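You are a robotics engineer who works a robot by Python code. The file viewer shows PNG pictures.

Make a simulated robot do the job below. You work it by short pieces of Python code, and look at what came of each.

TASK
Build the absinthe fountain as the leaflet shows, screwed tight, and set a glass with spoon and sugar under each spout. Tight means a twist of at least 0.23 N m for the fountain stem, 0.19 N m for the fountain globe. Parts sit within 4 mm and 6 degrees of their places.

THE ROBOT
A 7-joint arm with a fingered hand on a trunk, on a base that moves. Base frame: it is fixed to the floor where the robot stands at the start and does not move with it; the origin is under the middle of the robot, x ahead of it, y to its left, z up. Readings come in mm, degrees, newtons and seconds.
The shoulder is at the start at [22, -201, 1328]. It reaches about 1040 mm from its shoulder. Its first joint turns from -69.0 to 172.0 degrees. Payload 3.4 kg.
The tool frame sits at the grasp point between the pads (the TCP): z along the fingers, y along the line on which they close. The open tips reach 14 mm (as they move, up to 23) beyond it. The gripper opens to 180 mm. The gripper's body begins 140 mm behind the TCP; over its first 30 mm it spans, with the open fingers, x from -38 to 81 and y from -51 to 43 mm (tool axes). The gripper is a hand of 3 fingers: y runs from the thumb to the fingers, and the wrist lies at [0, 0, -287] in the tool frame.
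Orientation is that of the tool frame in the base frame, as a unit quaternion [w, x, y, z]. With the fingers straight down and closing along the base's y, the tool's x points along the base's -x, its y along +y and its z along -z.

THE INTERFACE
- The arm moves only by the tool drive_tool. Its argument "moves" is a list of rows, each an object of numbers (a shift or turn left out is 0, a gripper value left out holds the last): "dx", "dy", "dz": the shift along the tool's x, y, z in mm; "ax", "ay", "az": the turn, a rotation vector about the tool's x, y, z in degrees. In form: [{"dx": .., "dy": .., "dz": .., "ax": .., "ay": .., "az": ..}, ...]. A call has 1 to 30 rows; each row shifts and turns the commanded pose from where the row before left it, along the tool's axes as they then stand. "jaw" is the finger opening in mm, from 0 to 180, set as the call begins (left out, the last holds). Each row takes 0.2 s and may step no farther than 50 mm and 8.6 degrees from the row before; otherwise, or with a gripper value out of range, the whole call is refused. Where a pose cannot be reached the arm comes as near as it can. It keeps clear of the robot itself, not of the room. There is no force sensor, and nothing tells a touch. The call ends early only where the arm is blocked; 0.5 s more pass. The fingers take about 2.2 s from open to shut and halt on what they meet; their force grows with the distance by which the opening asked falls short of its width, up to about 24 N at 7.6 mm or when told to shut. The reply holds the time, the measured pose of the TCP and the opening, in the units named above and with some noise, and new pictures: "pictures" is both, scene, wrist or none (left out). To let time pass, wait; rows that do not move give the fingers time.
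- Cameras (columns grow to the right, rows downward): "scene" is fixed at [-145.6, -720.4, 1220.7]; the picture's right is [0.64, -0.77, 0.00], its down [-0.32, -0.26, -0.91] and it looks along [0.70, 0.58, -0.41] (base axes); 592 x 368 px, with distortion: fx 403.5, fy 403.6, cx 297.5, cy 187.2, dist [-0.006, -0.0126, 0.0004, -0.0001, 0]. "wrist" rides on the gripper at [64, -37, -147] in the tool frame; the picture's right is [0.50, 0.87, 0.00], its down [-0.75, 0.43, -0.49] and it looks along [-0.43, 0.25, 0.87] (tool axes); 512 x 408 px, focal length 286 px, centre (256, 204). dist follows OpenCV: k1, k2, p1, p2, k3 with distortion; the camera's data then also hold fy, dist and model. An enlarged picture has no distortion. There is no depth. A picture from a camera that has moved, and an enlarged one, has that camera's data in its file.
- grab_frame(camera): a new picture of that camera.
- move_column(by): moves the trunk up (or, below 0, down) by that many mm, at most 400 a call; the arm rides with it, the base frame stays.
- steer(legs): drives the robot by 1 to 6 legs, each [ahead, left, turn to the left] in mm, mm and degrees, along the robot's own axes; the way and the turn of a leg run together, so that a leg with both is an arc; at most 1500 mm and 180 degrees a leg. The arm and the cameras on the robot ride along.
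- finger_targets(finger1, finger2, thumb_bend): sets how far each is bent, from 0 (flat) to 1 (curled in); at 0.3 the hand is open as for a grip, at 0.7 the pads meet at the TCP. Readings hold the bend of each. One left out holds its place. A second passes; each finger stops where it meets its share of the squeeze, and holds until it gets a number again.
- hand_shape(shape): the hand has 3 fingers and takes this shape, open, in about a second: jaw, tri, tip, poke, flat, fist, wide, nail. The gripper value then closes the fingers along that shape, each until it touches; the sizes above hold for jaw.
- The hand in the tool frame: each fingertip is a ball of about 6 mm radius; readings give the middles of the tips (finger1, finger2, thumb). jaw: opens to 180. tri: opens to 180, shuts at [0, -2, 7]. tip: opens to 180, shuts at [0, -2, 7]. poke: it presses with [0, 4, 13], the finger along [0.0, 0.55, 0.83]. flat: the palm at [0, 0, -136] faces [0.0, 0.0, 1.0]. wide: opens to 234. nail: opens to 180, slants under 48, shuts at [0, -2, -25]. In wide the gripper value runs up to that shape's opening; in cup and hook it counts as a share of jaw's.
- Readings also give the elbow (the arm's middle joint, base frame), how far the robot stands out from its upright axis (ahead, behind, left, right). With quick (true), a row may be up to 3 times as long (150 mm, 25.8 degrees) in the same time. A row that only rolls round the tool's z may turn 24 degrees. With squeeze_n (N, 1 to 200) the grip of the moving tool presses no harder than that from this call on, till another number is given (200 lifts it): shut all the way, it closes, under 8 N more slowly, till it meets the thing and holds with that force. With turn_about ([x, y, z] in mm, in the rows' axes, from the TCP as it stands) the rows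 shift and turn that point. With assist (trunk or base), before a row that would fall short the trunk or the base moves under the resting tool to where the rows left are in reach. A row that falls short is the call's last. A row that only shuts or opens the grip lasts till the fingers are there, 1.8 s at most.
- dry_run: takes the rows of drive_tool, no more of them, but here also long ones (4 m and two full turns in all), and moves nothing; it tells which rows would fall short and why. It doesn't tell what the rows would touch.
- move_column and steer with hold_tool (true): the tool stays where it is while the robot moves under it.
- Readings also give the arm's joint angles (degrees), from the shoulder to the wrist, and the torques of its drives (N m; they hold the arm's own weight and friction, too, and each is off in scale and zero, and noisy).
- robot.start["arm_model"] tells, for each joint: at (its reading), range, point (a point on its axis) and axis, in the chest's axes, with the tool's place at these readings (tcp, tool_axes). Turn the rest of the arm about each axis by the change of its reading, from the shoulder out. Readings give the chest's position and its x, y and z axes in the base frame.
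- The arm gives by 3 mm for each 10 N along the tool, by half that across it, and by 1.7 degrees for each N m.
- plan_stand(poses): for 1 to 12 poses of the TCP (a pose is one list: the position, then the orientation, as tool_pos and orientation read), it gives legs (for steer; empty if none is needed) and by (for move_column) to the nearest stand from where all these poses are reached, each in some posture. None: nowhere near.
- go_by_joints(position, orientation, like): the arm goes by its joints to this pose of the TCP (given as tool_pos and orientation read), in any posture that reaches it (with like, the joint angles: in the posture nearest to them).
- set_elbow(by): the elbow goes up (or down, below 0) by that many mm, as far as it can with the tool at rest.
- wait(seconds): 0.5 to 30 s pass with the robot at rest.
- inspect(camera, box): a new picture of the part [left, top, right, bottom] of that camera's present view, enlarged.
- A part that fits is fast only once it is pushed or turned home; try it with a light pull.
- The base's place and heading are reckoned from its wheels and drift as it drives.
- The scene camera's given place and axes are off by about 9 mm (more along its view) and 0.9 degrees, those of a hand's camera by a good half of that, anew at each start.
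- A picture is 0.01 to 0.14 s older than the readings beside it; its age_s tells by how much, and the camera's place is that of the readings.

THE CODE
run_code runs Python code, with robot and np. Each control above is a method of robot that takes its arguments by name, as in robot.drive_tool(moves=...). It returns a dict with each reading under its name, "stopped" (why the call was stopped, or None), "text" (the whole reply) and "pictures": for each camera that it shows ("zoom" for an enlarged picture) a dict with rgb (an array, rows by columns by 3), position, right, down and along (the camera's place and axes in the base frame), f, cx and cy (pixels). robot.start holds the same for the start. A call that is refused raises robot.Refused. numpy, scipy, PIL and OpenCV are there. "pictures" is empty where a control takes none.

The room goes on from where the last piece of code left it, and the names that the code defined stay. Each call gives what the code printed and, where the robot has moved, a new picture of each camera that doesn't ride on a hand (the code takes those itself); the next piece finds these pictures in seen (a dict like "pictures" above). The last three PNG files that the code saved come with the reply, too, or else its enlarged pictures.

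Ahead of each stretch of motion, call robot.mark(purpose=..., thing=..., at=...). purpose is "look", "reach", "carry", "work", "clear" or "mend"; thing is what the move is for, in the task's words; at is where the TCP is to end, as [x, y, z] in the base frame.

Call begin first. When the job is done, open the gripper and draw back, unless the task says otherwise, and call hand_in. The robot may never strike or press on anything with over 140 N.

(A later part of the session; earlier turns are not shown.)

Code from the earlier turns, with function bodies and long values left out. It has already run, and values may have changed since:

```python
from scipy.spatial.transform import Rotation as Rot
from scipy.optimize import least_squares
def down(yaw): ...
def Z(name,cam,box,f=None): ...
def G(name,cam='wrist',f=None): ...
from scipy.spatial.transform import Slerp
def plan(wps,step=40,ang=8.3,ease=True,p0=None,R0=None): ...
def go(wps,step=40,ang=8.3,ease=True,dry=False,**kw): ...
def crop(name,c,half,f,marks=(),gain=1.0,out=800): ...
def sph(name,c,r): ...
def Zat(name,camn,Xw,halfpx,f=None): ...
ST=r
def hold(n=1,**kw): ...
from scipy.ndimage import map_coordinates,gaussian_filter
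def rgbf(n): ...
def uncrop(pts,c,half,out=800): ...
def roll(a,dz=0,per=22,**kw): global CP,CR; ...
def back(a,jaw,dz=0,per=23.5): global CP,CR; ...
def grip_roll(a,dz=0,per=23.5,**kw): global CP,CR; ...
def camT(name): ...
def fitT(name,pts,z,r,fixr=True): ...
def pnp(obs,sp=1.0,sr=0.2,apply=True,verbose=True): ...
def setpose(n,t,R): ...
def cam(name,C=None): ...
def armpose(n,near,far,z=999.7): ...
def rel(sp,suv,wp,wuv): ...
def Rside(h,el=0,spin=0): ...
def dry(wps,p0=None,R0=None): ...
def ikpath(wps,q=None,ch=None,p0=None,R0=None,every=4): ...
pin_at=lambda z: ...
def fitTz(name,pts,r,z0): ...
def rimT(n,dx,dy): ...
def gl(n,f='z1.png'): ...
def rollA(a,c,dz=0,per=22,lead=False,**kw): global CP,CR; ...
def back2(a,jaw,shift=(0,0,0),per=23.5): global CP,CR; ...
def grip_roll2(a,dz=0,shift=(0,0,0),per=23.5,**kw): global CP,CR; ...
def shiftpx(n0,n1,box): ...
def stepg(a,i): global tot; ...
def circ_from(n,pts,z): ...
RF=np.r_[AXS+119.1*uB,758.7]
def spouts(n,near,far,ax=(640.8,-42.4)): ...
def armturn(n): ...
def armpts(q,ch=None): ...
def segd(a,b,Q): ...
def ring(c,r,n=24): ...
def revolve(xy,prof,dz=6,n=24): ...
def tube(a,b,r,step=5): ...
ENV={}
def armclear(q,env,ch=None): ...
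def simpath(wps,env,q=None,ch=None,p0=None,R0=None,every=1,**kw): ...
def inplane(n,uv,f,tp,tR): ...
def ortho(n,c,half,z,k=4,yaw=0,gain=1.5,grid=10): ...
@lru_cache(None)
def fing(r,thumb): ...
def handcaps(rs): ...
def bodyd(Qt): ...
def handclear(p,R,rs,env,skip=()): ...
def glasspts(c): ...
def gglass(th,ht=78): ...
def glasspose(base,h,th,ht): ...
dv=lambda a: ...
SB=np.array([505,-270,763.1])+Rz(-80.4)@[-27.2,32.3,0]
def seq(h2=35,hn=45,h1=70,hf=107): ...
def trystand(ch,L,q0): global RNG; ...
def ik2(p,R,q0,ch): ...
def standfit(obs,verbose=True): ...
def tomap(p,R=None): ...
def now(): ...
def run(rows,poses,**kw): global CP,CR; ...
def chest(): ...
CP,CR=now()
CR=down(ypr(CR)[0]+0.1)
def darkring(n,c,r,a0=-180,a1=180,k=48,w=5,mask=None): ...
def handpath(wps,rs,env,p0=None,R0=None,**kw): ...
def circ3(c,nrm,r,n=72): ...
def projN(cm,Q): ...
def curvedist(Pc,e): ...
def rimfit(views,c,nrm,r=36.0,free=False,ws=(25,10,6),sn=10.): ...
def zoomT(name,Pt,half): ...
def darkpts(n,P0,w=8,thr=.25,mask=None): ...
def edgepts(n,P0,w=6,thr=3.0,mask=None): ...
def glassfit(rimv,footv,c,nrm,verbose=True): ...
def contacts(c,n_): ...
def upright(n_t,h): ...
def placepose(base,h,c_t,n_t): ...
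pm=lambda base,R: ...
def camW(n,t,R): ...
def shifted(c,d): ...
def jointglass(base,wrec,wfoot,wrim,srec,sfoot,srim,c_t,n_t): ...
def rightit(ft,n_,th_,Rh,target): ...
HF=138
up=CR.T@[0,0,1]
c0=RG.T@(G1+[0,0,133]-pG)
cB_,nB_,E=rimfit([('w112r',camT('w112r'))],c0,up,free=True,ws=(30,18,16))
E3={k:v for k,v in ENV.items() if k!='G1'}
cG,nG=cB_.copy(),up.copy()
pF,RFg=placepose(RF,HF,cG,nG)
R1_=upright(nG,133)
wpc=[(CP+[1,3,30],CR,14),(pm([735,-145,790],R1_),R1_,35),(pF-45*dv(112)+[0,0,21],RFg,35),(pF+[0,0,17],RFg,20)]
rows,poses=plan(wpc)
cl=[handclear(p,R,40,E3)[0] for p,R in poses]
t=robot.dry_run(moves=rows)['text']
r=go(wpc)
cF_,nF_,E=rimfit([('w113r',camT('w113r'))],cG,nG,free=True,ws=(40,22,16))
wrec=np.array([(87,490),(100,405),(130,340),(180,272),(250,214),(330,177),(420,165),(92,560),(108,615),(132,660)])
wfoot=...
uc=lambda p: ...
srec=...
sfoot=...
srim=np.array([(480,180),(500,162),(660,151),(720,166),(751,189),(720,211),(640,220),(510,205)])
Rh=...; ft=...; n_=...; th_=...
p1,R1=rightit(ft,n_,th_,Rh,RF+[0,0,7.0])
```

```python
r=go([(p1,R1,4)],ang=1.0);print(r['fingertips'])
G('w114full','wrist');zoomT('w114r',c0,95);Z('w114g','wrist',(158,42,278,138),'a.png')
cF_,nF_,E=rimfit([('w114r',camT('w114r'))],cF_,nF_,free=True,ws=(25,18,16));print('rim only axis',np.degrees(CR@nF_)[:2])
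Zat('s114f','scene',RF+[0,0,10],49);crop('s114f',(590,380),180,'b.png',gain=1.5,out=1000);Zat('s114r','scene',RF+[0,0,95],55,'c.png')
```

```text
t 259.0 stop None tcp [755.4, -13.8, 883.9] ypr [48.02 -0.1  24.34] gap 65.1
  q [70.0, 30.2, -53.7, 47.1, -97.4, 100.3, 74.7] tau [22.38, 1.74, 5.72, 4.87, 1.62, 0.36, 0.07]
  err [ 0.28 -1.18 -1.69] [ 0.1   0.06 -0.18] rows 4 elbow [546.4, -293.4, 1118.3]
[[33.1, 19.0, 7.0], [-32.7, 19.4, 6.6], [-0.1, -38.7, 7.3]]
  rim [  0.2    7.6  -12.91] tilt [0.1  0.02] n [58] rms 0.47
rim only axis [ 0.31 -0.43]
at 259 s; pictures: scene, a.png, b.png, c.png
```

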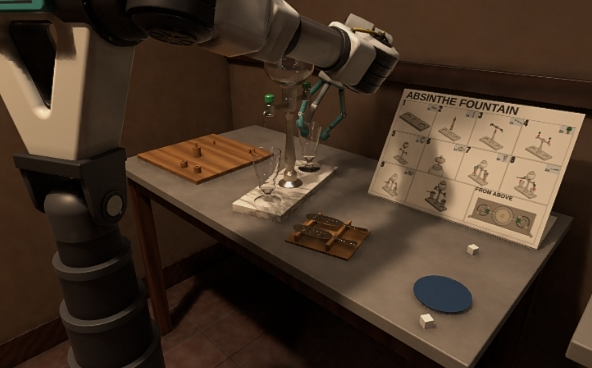

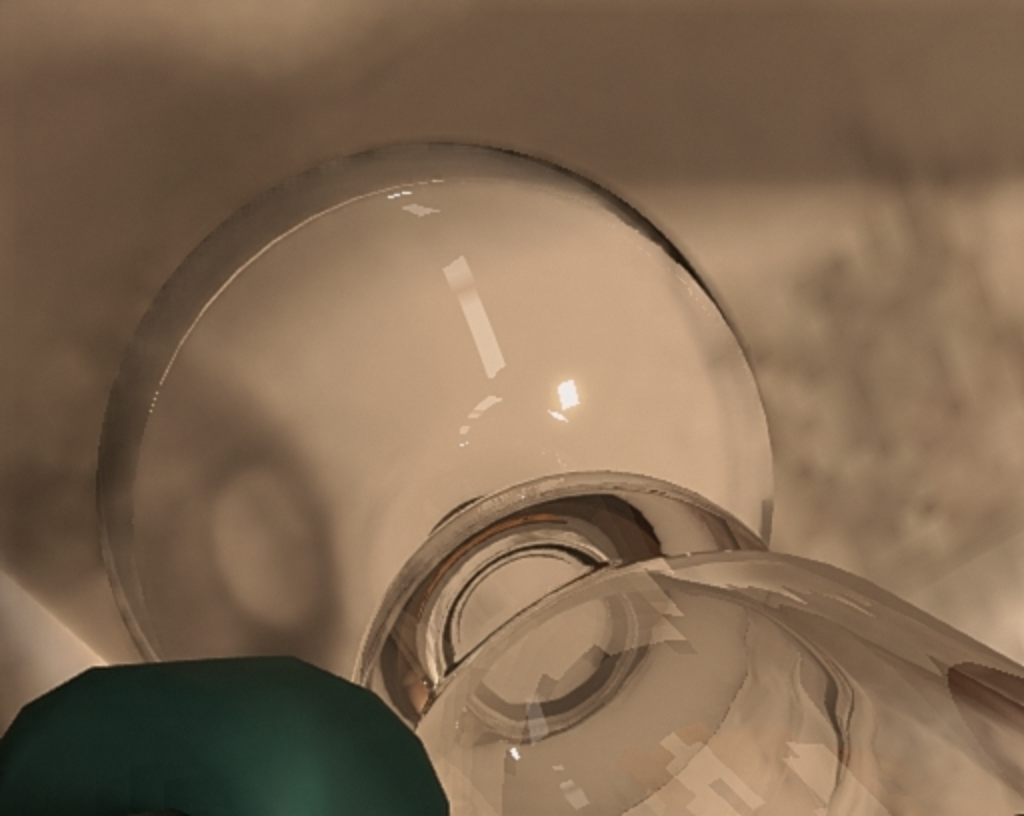

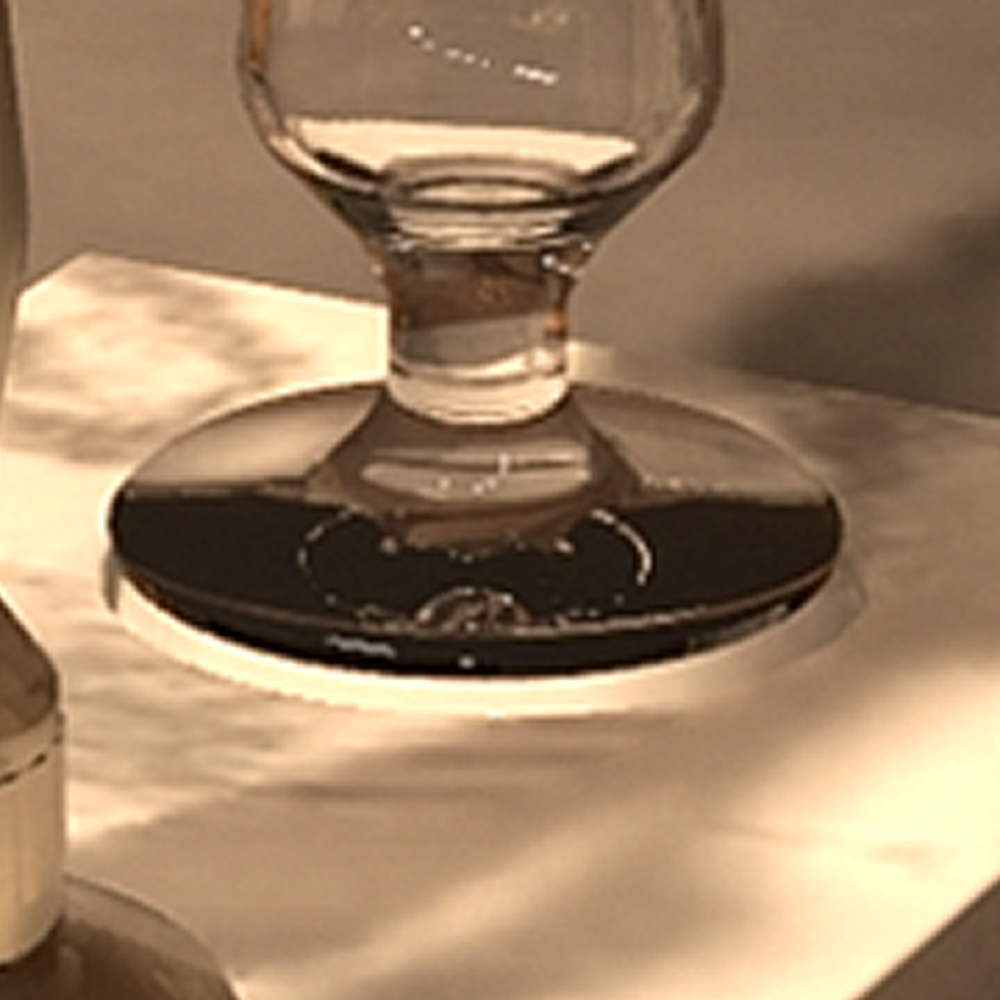

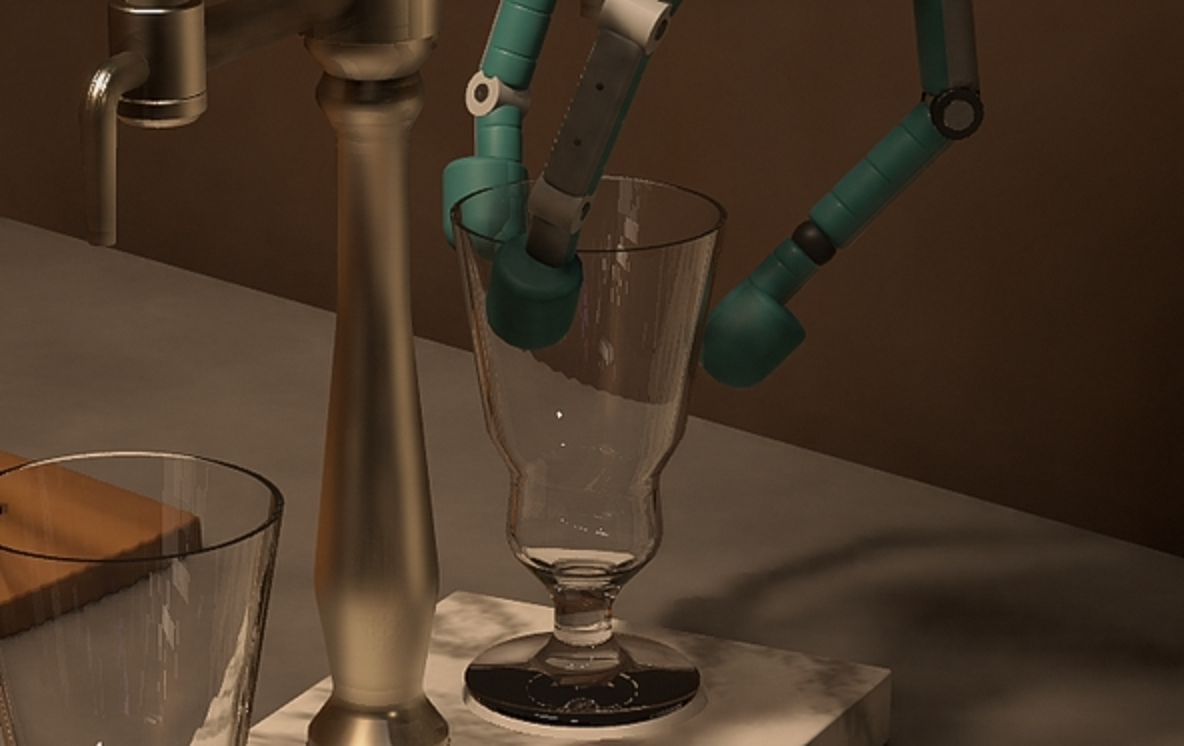

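```python
wrec=np.array([(96,480),(108,395),(140,322),(190,252),(260,192),(340,155),(430,141),(520,153),(610,192),(680,250),(103,560),(120,615),(142,655)])
wfoot=np.array([(133,520),(140,445),(162,383),(203,310),(262,249),(337,205),(420,182),(490,177),(570,197),(650,243),(717,310),(758,390),(774,480),(770,535),(139,595)])
sfoot=uc([(108,522),(128,476),(195,424),(290,393),(650,396),(740,425),(815,477),(845,535),(825,590),(750,637),(650,666),(520,676),(400,670),(270,647),(170,606),(122,562)])
srec2=srec[[0,3,4,5,6,7,8,9,10,11]]
srim=np.array([(454,214),(480,191),(630,177),(690,188),(724,215),(695,240),(610,251),(485,240)])
ft,n_,th_,Rh=jointglass(RF,('w114g',wrec),('w114g',wfoot),('w114r',E[0]),('s114f',srec2),('s114f',sfoot),('s114r',srim),cF_,nF_)
d=RF-ft;assert np.abs(d[:2]).max()<2.5
r=go([(CP+[d[0]*.8,d[1]*.8,-2.0],None,3),(CP+[d[0]*.8,d[1]*.8,d[2]-0.3],None,3)],ease=False);print(r['fingertips'])
G('w115full','wrist');Z('w115g','wrist',(158,42,278,138),'a.png')
Zat('s115f','scene',RF+[0,0,10],49);crop('s115f',(590,380),180,'b.png',gain=1.5,out=1000)
```

```text
foot-recess [-1.06  1.08  6.51] tilt xy [0.12 0.04] hand corr [-0.9 -1.7 -1.3] scene corr [ 2.9  2.5 -0.6] med 0.6
t 259.9 stop None tcp [756.8, -16.1, 878.2] ypr [48.02 -0.1  24.34] gap 65.1
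  q [69.7, 30.1, -53.9, 46.4, -97.5, 99.8, 74.0] tau [22.25, 1.45, 5.82, 4.73, 1.55, 0.23, 0.06]
  err [ 0.83 -2.62 -0.58] [ 0.1   0.06 -0.18] rows 3 elbow [546.9, -295.8, 1118.0]
[[33.1, 19.0, 7.0], [-32.7, 19.4, 6.6], [-0.1, -38.7, 7.3]]
at 260 s; pictures: scene, a.png, b.png
```

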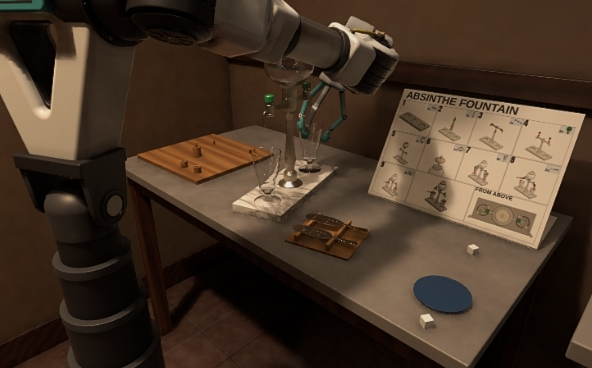

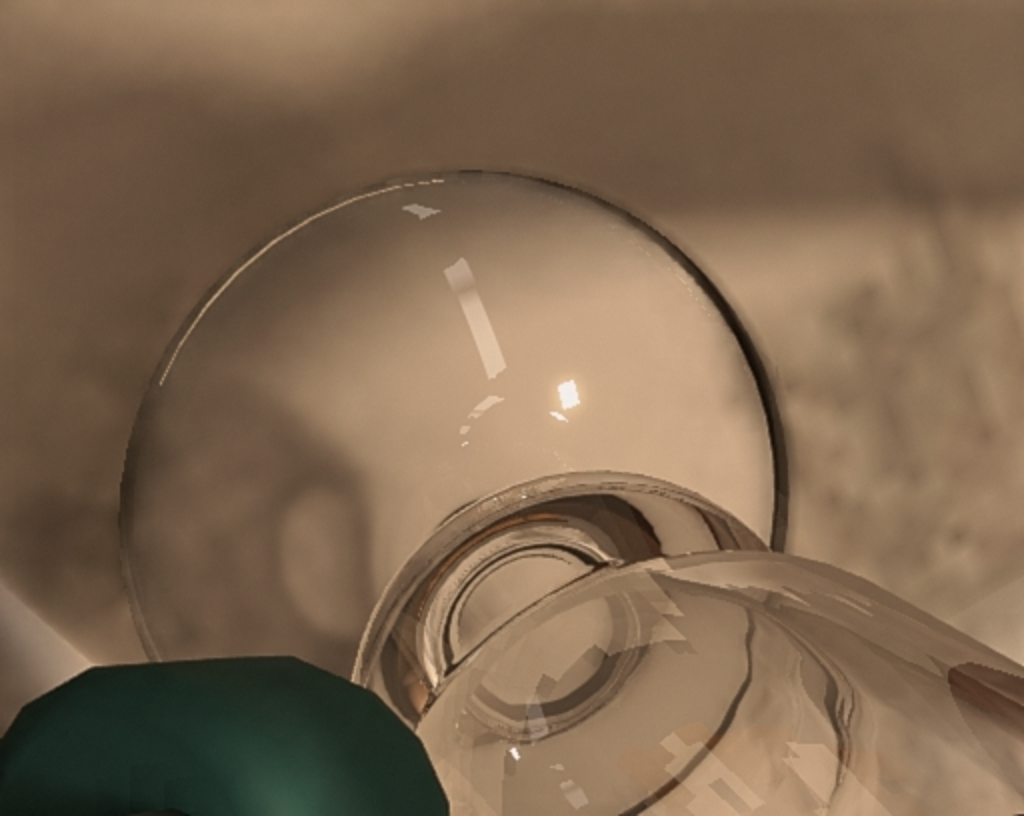

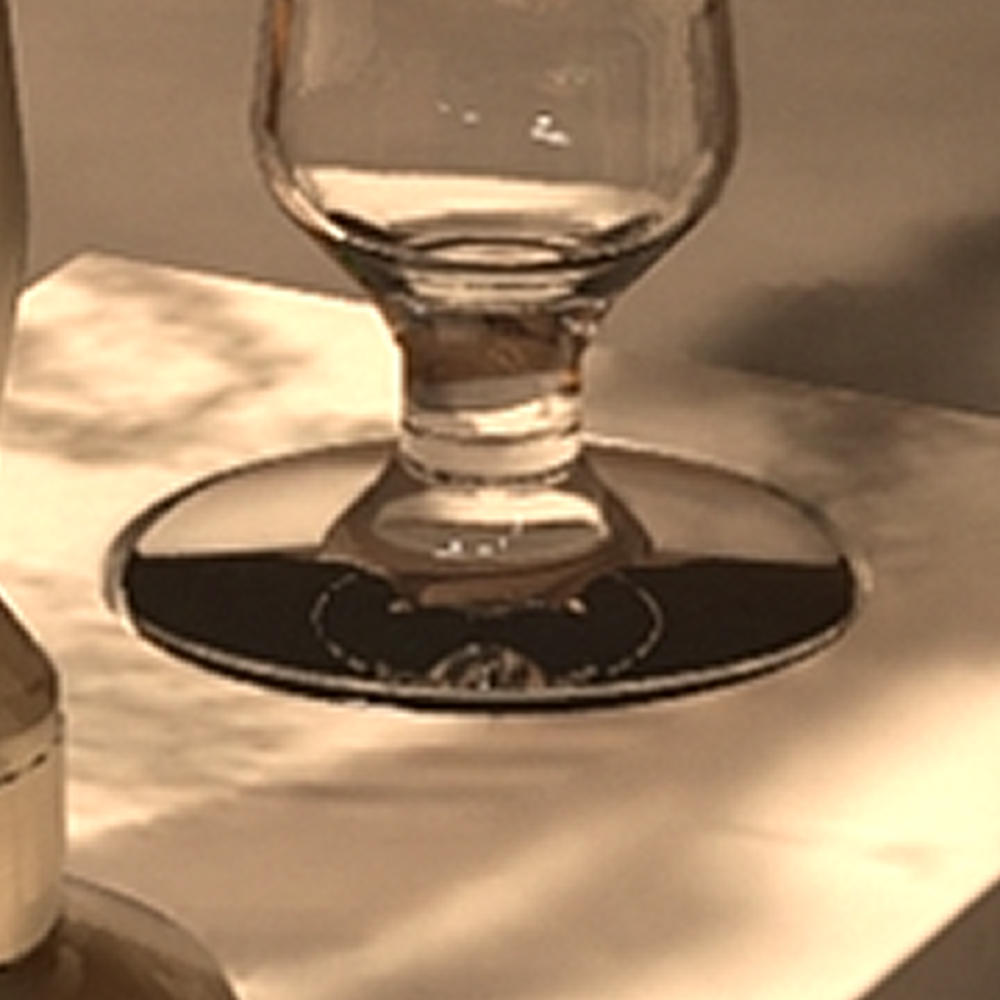

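```python
ENV['G1']=glasspts(RF)
pa=RF+(th_-ft)+[0,0,0.5]
wpr=[(CP-32*dv(HF)+[0,0,30],CR,18),(CP-32*dv(HF)+[-5,-45,62],CR,35)]
rows,poses=plan(wpr);print([handclear(p+pa-CP,R,64,ENV)[0] for p,R in poses]);q=simpath(wpr,ENV,every=2)
assert robot.dry_run(moves=rows)['text'].startswith('every')
robot.mark(purpose='clear',thing='second glass',at=[float(x) for x in wpr[-1][0]])
r=hold(1,jaw=116)
Zat('s116f','scene',RF+[0,0,10],49);crop('s116f',(590,380),180,'b.png',gain=1.5,out=1000);G('w116full','wrist','a.png')
```

```text
[np.float64(14.2), np.float64(7.5), np.float64(14.1), np.float64(24.7), np.float64(30.7), np.float64(24.2)]
   0 [766. -15. 882.] [ 68.  30. -54.  43. -97. 100.  72.] elbow [ 550. -289. 1105.] e 0.0 (57, 'wrist', 'armF')
   2 [783. -30. 902.] [ 71.  29. -54.  39. -97. 102.  69.] elbow [ 555. -285. 1122.] e 0.0 (86, 'wrist', 'armF')
   4 [781. -67. 932.] [ 71.  34. -53.  43. -96. 105.  69.] elbow [ 553. -316. 1131.] e 0.0 (102, 'wrist', 'leaflet')
   5 [779. -81. 941.] [ 71.  36. -53.  45. -96. 106.  70.] elbow [ 551. -329. 1133.] e 0.0 (102, 'wrist', 'leaflet')
  min (57, 'wrist', 'armF', 0)
t 261.4 stop None tcp [756.6, -15.8, 877.9] ypr [48.02 -0.1  24.34] gap 115.1
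  q [69.7, 30.1, -53.9, 46.4, -97.5, 99.8, 74.0] tau [21.1, 1.67, 5.18, 4.38, 1.09, 0.23, 0.05]
  tips [[55.0, 31.7, 8.2], [-54.4, 31.9, 6.7], [0.0, -64.1, 7.4]]
at 261 s; pictures: scene, b.png, a.png
```

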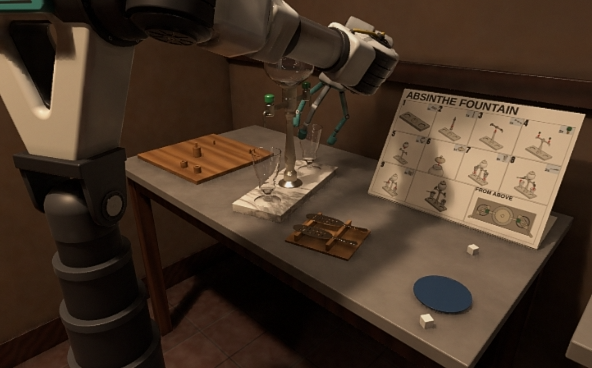

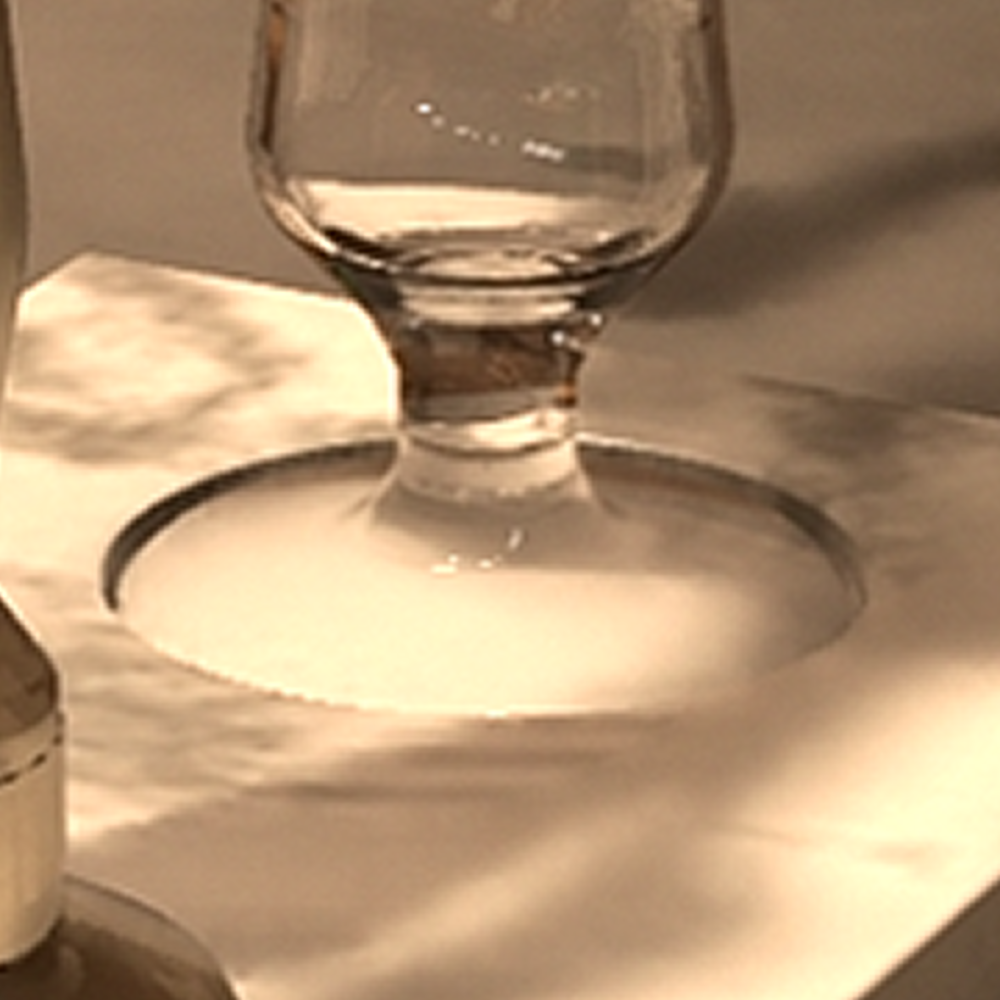

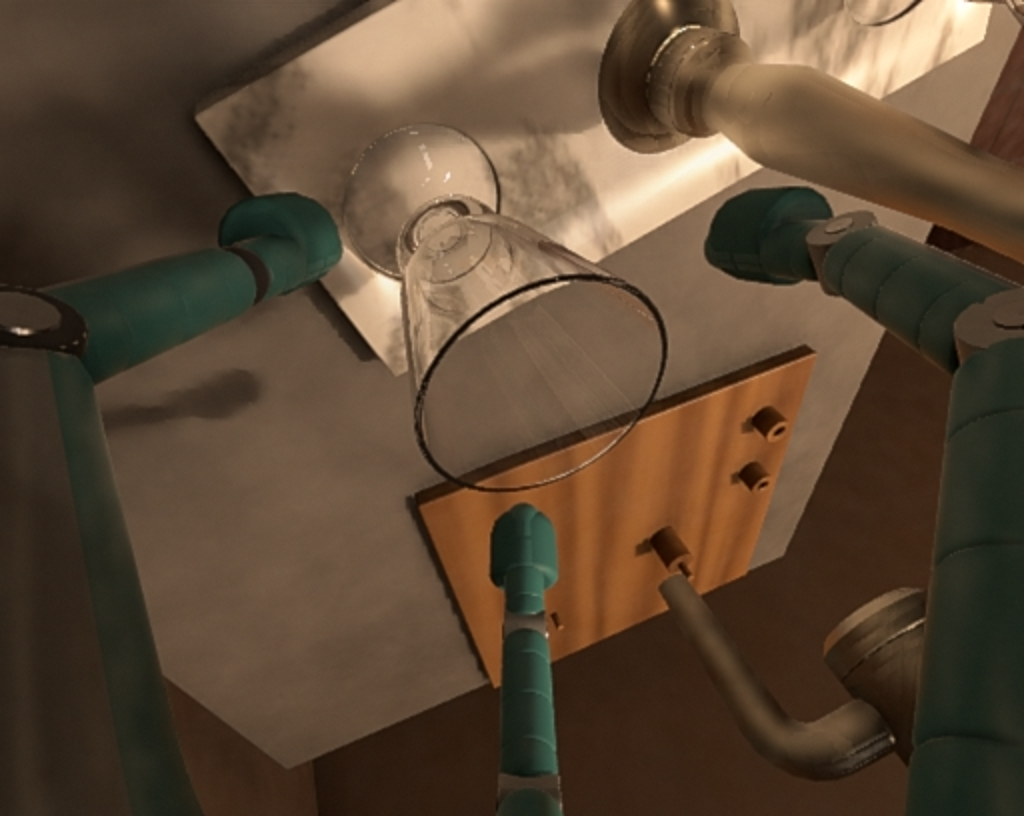

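```python
dd=-dv(HF)*np.cos(np.radians(48))+[0,0,np.sin(np.radians(48))]
wpr=[(CP+22*dd,CR,18),(CP+44*dd,CR,22),(CP+50*dd+[-4,-48,22],CR,35)]
rows,poses=plan(wpr);cl=[handclear(p+pa-CP,R,64,ENV)[0] for p,R in poses];print(cl)
AS=-80.4;YS=96.6;RS=down(YS)
def spoonTCP(Sc,al,R,x0=81,yo=5.5): return np.r_[(Sc+x0*dv(al)+yo*R[:,1])[:2],769.0]
pS=spoonTCP(SB,AS,RS);print(pS)
S=Slerp([0,1],Rot.from_matrix([CR,RS]));pe=wpr[-1][0]
wps=[(np.array([700,-205,915.]),S(.45).as_matrix()),(pS+[8,8,75],RS),(pS+[0,0,35],RS,22)]
q=simpath(wpr,ENV,every=0);q=simpath(wps,ENV,q=q,p0=pe,every=3)
rows2,poses2=plan(wps,p0=pe);cl2=[min(handclear(p,R,64,ENV)[0],handclear(p,R,20,ENV)[0]) for p,R in poses2];print(cl2)
assert min(cl)>11 and min(cl2)>20 and robot.dry_run(moves=rows+rows2)['text'].startswith('every')
r=go(wpr)
robot.mark(purpose='reach',thing='spoon',at=[float(x) for x in pS])
r=go(wps,jaw=26);R_free=r;print(r['fingertips'])
G('w117full','wrist','a.png');Zat('s117s','scene',pS+[-10,35,0],49,'b.png')
```

```text
[np.float64(17.0), np.float64(15.3), np.float64(25.5), np.float64(31.8), np.float64(27.6)]
[ 540.36 -318.29  769.  ]
  min (58, 'wrist', 'armF', 0)
   0 [ 772. -103.  936.] [ 70.  39. -53.  49. -96. 106.  67.] elbow [ 545. -349. 1130.] e 0.0 (96, 'wrist', 'leaflet')
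   3 [ 708. -196.  918.] [ 61.  56. -53.  76. -94. 104.  58.] elbow [ 491. -458. 1127.] e 0.0 (106, 'wrist', 'globe')
   6 [ 610. -271.  884.] [ 49.  77. -53. 103. -93.  91.  50.] elbow [ 406. -556. 1169.] e 0.0 (129, 'wrist', 'globe')
   9 [ 545. -313.  835.] [ 41.  90. -59. 118. -99.  74.  43.] elbow [ 351. -594. 1221.] e 0.0 (178, 'wrist', 'globe')
   11 [ 540. -318.  804.] [  39.   89.  -62.  117. -101.   70.   43.] elbow [ 352. -593. 1215.] e 0.0 (186, 'wrist', 'globe')
  min (96, 'wrist', 'leaflet', 0)
[np.float64(23.3), np.float64(35.8), np.float64(51.9), np.float64(60.3), np.float64(77.5), np.float64(100.9), np.float64(104.9), np.float64(113.9), np.float64(130.7), np.float64(141.7), np.float64(147.1), np.float64(148.0)]
t 263.1 stop None tcp [778.9, -85.3, 935.4] ypr [48.02 -0.1  24.34] gap 115.1
  q [74.4, 35.6, -53.4, 44.8, -96.1, 106.1, 69.4] tau [21.27, 1.75, 5.06, 4.46, 1.06, 0.39, 0.13]
  err [ 1.82 -1.51 -2.53] [ 0.1   0.06 -0.18] rows 5 elbow [549.1, -327.5, 1148.7]
t 266.0 stop None tcp [539.8, -317.1, 800.7] ypr [96.97 -0.16 -0.01] gap 26.2
  q [38.4, 87.9, -57.0, 117.1, -101.7, 72.2, 44.0] tau [6.79, 9.73, 6.23, 2.26, 0.74, 0.03, 0.13]
  err [ 2.2   0.75 -3.3 ] [0.16 0.01 0.17] rows 12 elbow [347.8, -595.3, 1206.7]
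[[17.4, 10.4, 7.5], [-16.4, 9.4, 6.7], [-0.1, -19.5, 6.7]]
at 266 s; pictures: scene, a.png, b.png
```

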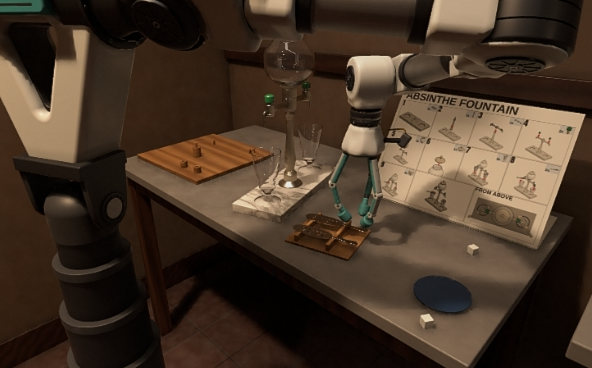

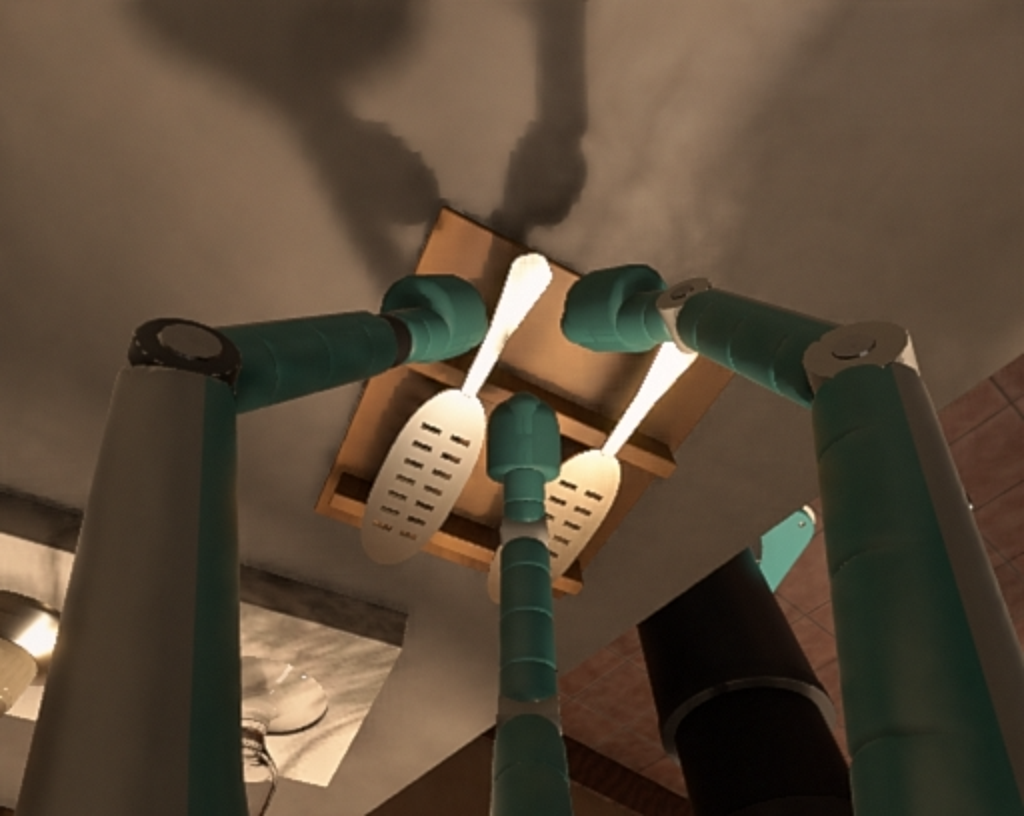

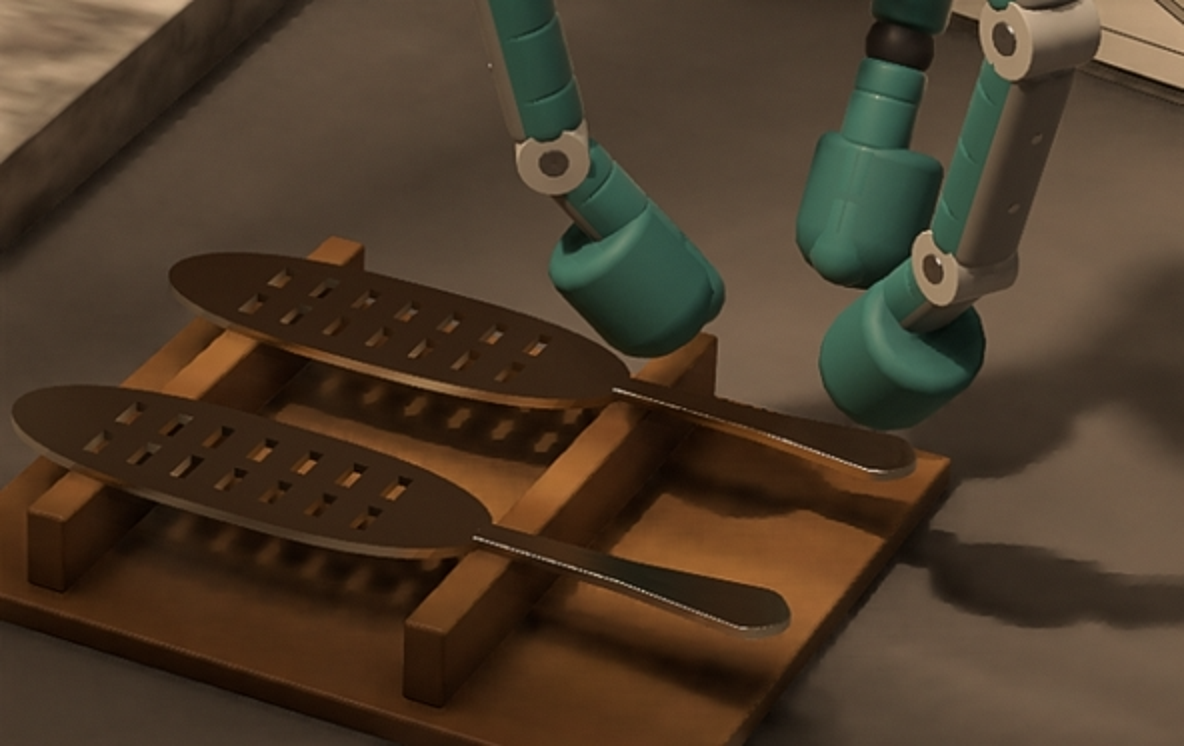

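```python
def spoon_outline():
    t=np.linspace(0.13,2*np.pi-0.13,60);n_=2.4
    bl=np.c_[47.5*np.sign(np.cos(t))*np.abs(np.cos(t))**(2/n_),16.4*np.sign(np.sin(t))*np.abs(np.sin(t))**(2/n_)]
    hx=np.array([49,54,60,66,72,76,81,86,91,96,98.5,101,103.5,105]);hw=np.interp(hx,[47,76,98,101,103.5,105.3],[3.0,3.75,7.3,6.3,4.0,1.0])
    return np.vstack([bl,np.c_[hx,-hw],np.c_[hx,hw][::-1]])
SO=spoon_outline()
def spoonM(x):
    """x: blade centre (3), yaw of the handle, pitch, roll (degrees) in the cameras' frame"""
    return Rot.from_euler('ZYX',x[3:6],degrees=True).as_matrix()
def spoonpts(x,O=None,dz=0):
    O=SO if O is None else O;return np.c_[O,np.full(len(O),dz)]@spoonM(x).T+x[:3]
SOd=np.vstack([SO[i]+(SO[(i+1)%len(SO)]-SO[i])*s for i in range(len(SO)) for s in np.linspace(0,1,6,endpoint=False)])
def spedges(n,P0,w,sign=0,thr=4):
    T=np.roll(P0,-1,0)-np.roll(P0,1,0);N=np.c_[T[:,1],-T[:,0]];N/=np.linalg.norm(N,axis=1)[:,None]
    if (P0[:,0]*np.roll(P0[:,1],-1)-P0[:,1]*np.roll(P0[:,0],-1)).sum()<0: N=-N
    rgb=rgbf(n);im=rgb.sum(2);ts=np.arange(-w,w+.01,.25);out=[]
    for q,d in zip(P0,N):
        xy=(q[None]+ts[:,None]*d[None])/2-.5
        if xy.min()<1 or xy[:,0].max()>im.shape[1]-2 or xy[:,1].max()>im.shape[0]-2: continue
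        ii=np.round(xy).astype(int);px=rgb[ii[:,1],ii[:,0]].astype(float)
        if (px[:,1]>px[:,0]*1.15+4).any(): continue
        v=np.stack([map_coordinates(rgb[...,c].astype(float),[xy[:,1],xy[:,0]],order=1) for c in range(3)],1);g=gaussian_filter(v,(4,0),order=(1,0))*4
        g=np.linalg.norm(g,axis=1) if sign==0 else -sign*g[:,2]*2;i=g.argmax()
        if 1<i<len(ts)-2 and g[i]>thr: out.append(q+ts[i]*d)
    return np.array(out)
def spoonfit(views,x,ws=(25,10,5),sig=(50,50,50,30,.01,.01),sign=0):
    x=np.array(x,float);x0=x.copy()
    for w in ws:
        E=[spedges(n,projN(cm,spoonpts(x)),w,sign) for n,cm in views]
        f=lambda y:np.r_[np.concatenate([curvedist(projN(cm,spoonpts(y,SOd)),e) for (n,cm),e in zip(views,E) if len(e)]),(y-x0)/np.array(sig)]
        s=least_squares(f,x,loss='cauchy',f_scale=1.0 if w<12 else 4,max_nfev=40);x=s.x
    print('  spoon',x.round(2),'n',[len(e) for e in E],'med',np.median(np.abs(s.fun)).round(2));return x,E
def totool(Pw,al,t,R):
    v=R.T@dv(al);return np.r_[R.T@(np.array(Pw)-t),np.degrees(np.arctan2(v[1],v[0])),0,0]
Z('w117s','wrist',(130,118,345,290))
xs0=totool(SB,AS,*now());print('expected',xs0)
xs,E=spoonfit([('w117s',camT('w117s'))],xs0,sign=1)
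crop('w117s',(512,408),408,'a.png',marks=[projN(camT('w117s'),spoonpts(xs))],out=1100)
def handlept(xs,x0=81): return xs[:3]+spoonM(xs)@[x0,0,0]
print('handle point',handlept(xs))
tp_,tR_=now();crop('s117s',(760,330),240,'b.png',marks=[sph('s117s',tp_+tR_@np.array(t),6) for t in ST['fingertips']]+[projN(cam('s117s'),spoonpts(np.r_[SB,AS,0,0]))],gain=1.8,out=1000)
```

```text
expected [-80.3    0.78  37.83  -2.83   0.     0.  ]
  spoon [-81.27  -0.65  36.46  -2.8   -0.    -0.  ] n [64] med 0.73
handle point [-0.37 -4.62 36.46]
at 266 s; pictures: a.png, b.png
```

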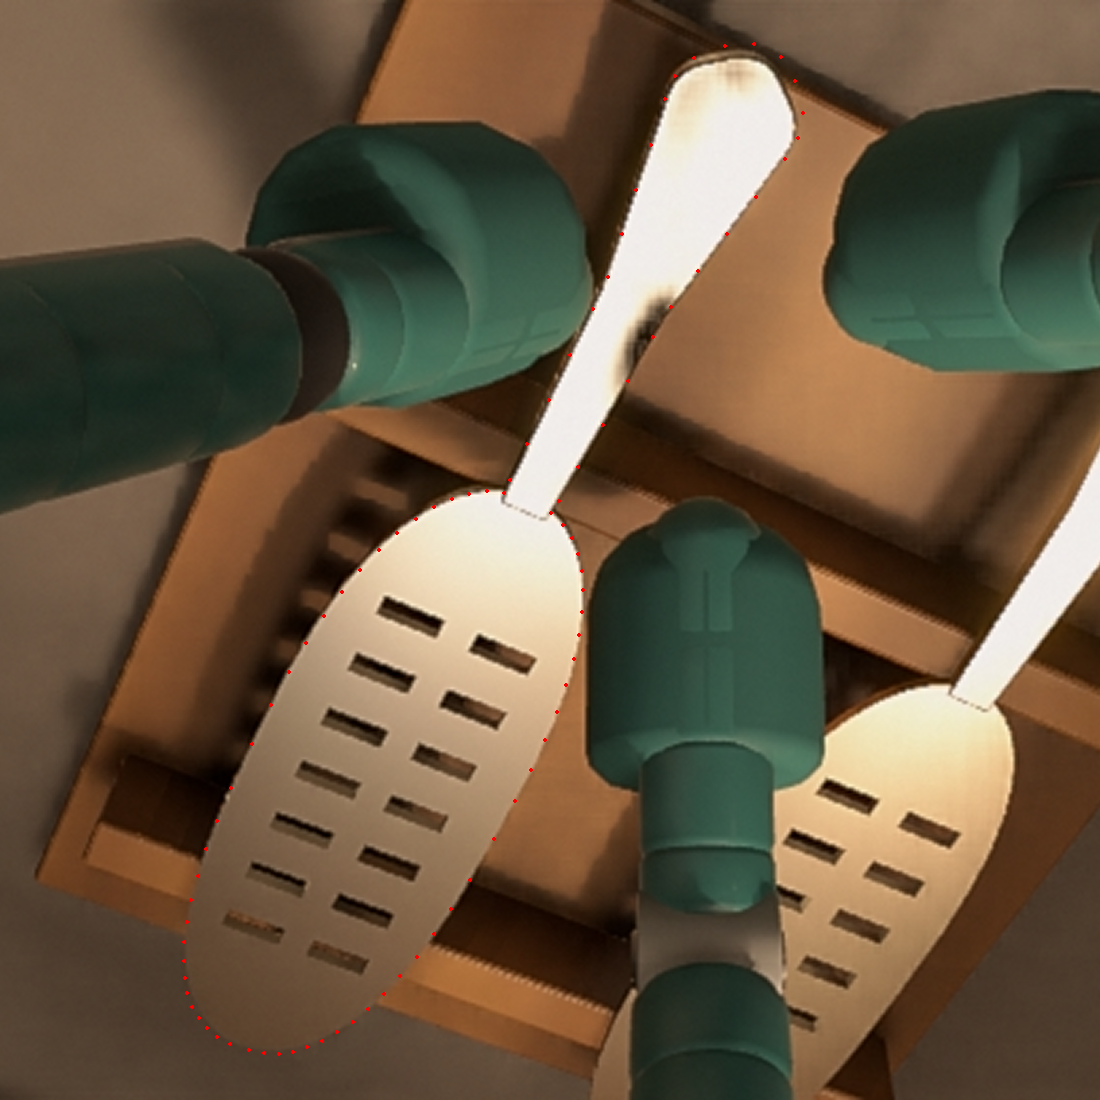

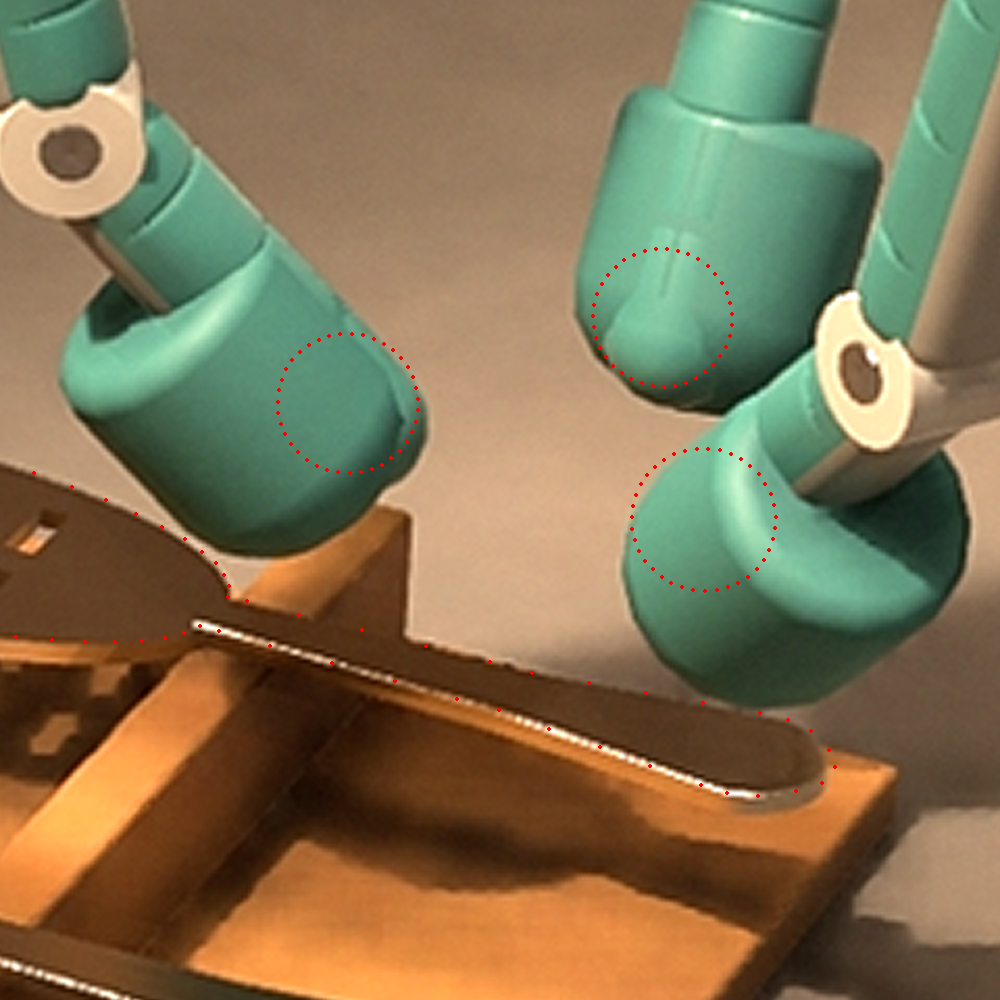

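```python
r=go([(CP+CR@[-0.4,0.9,19.5],None,10)])
G('w118full','wrist');Z('w118s','wrist',(120,128,345,308))
xs1=xs+[0.4,-0.9,-19.5,0,0,0];xs,E=spoonfit([('w118s',camT('w118s'))],xs1,sign=1);print('handle point',handlept(xs),r['fingertips'])
crop('w118s',(512,408),408,'a.png',marks=[projN(camT('w118s'),spoonpts(xs))],out=900)
```

```text
t 267.0 stop None tcp [537.9, -316.7, 782.9] ypr [96.97 -0.16 -0.01] gap 26.2
  q [37.1, 86.7, -57.9, 116.2, -103.5, 70.6, 44.5] tau [7.05, 9.55, 6.32, 1.75, 0.73, 0.06, 0.12]
  err [ 1.24  0.86 -1.6 ] [0.16 0.01 0.17] rows 2 elbow [354.1, -596.4, 1200.1]
  spoon [-79.82  -2.57  17.78  -2.81  -0.    -0.  ] n [59] med 0.8
handle point [ 1.08 -6.55 17.78] [[17.4, 10.4, 7.5], [-16.4, 9.4, 6.7], [-0.1, -19.5, 6.7]]
at 267 s; pictures: scene, a.png
```

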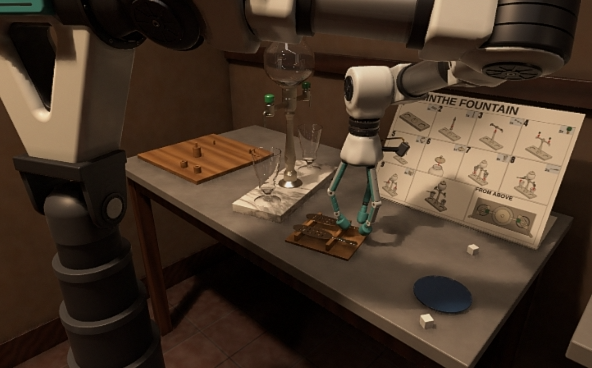

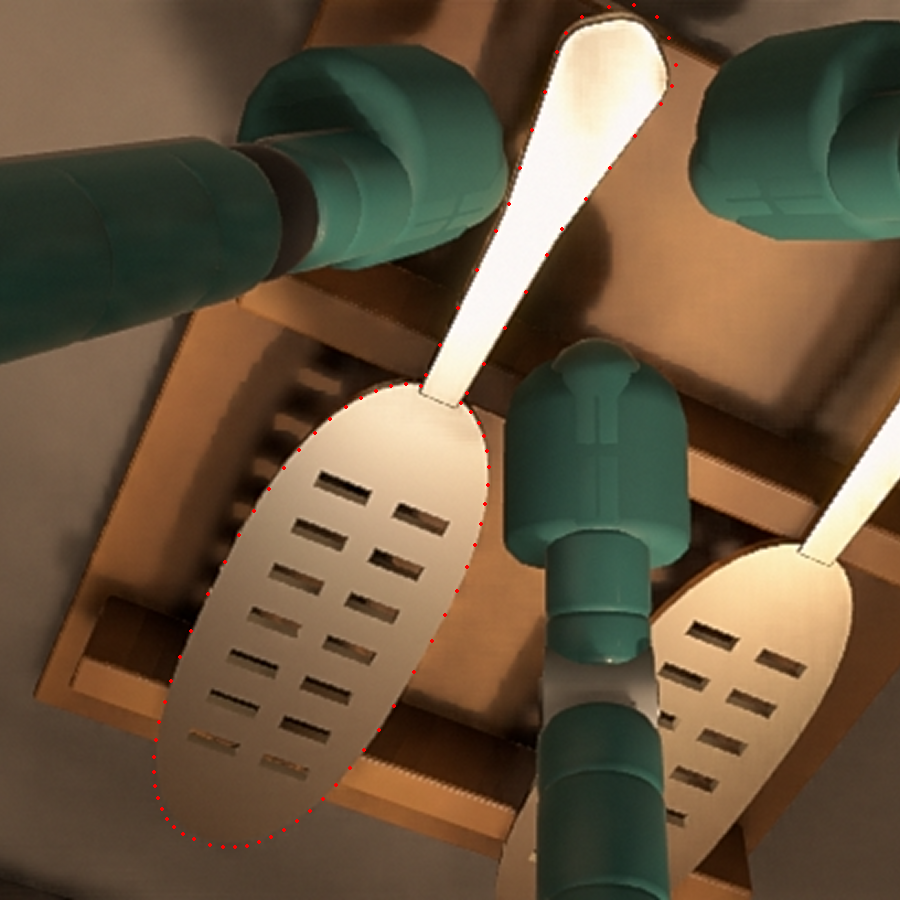

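```python
r=go([(CP+CR@[0.9,-0.9,11.9],None,6)])
G('w119full','wrist');Z('w119s','wrist',(112,130,347,318))
xs,E=spoonfit([('w119s',camT('w119s'))],xs+[-.9,.9,-11.9,0,0,0],sign=1,ws=(15,8,5));print('handle point',handlept(xs),r['fingertips'])
crop('w119s',(512,408),408,'a.png',marks=[projN(camT('w119s'),spoonpts(xs))],out=900)
Zat('s119s','scene',pS+[-10,35,0],49)
Rh=down(YS);th_=SB-Rh@xs[:3];print('hand by vision',th_,'reading',now()[0])
crop('s119s',(770,420),160,'b.png',marks=[sph('s119s',th_+Rh@np.array(t),6) for t in ST['fingertips']],gain=1.8,out=1000)
```

```text
t 267.9 stop None tcp [538.4, -319.1, 772.1] ypr [96.97 -0.16 -0.01] gap 26.2
  q [36.3, 86.1, -58.6, 115.2, -104.4, 69.3, 44.2] tau [7.01, 10.08, 6.41, 2.08, 0.73, 0.02, 0.06]
  err [ 0.73 -0.75 -0.5 ] [0.16 0.01 0.17] rows 2 elbow [353.5, -592.2, 1195.6]
  spoon [-82.3   -1.94   6.31  -2.83  -0.    -0.  ] n [64] med 0.85
handle point [-1.4  -5.95  6.31] [[17.4, 10.4, 7.5], [-16.4, 9.4, 6.7], [-0.1, -19.5, 6.7]]
hand by vision [ 539.84 -319.77  769.41] reading [ 541.15 -319.54  772.1 ]
at 268 s; pictures: scene, a.png, b.png
```

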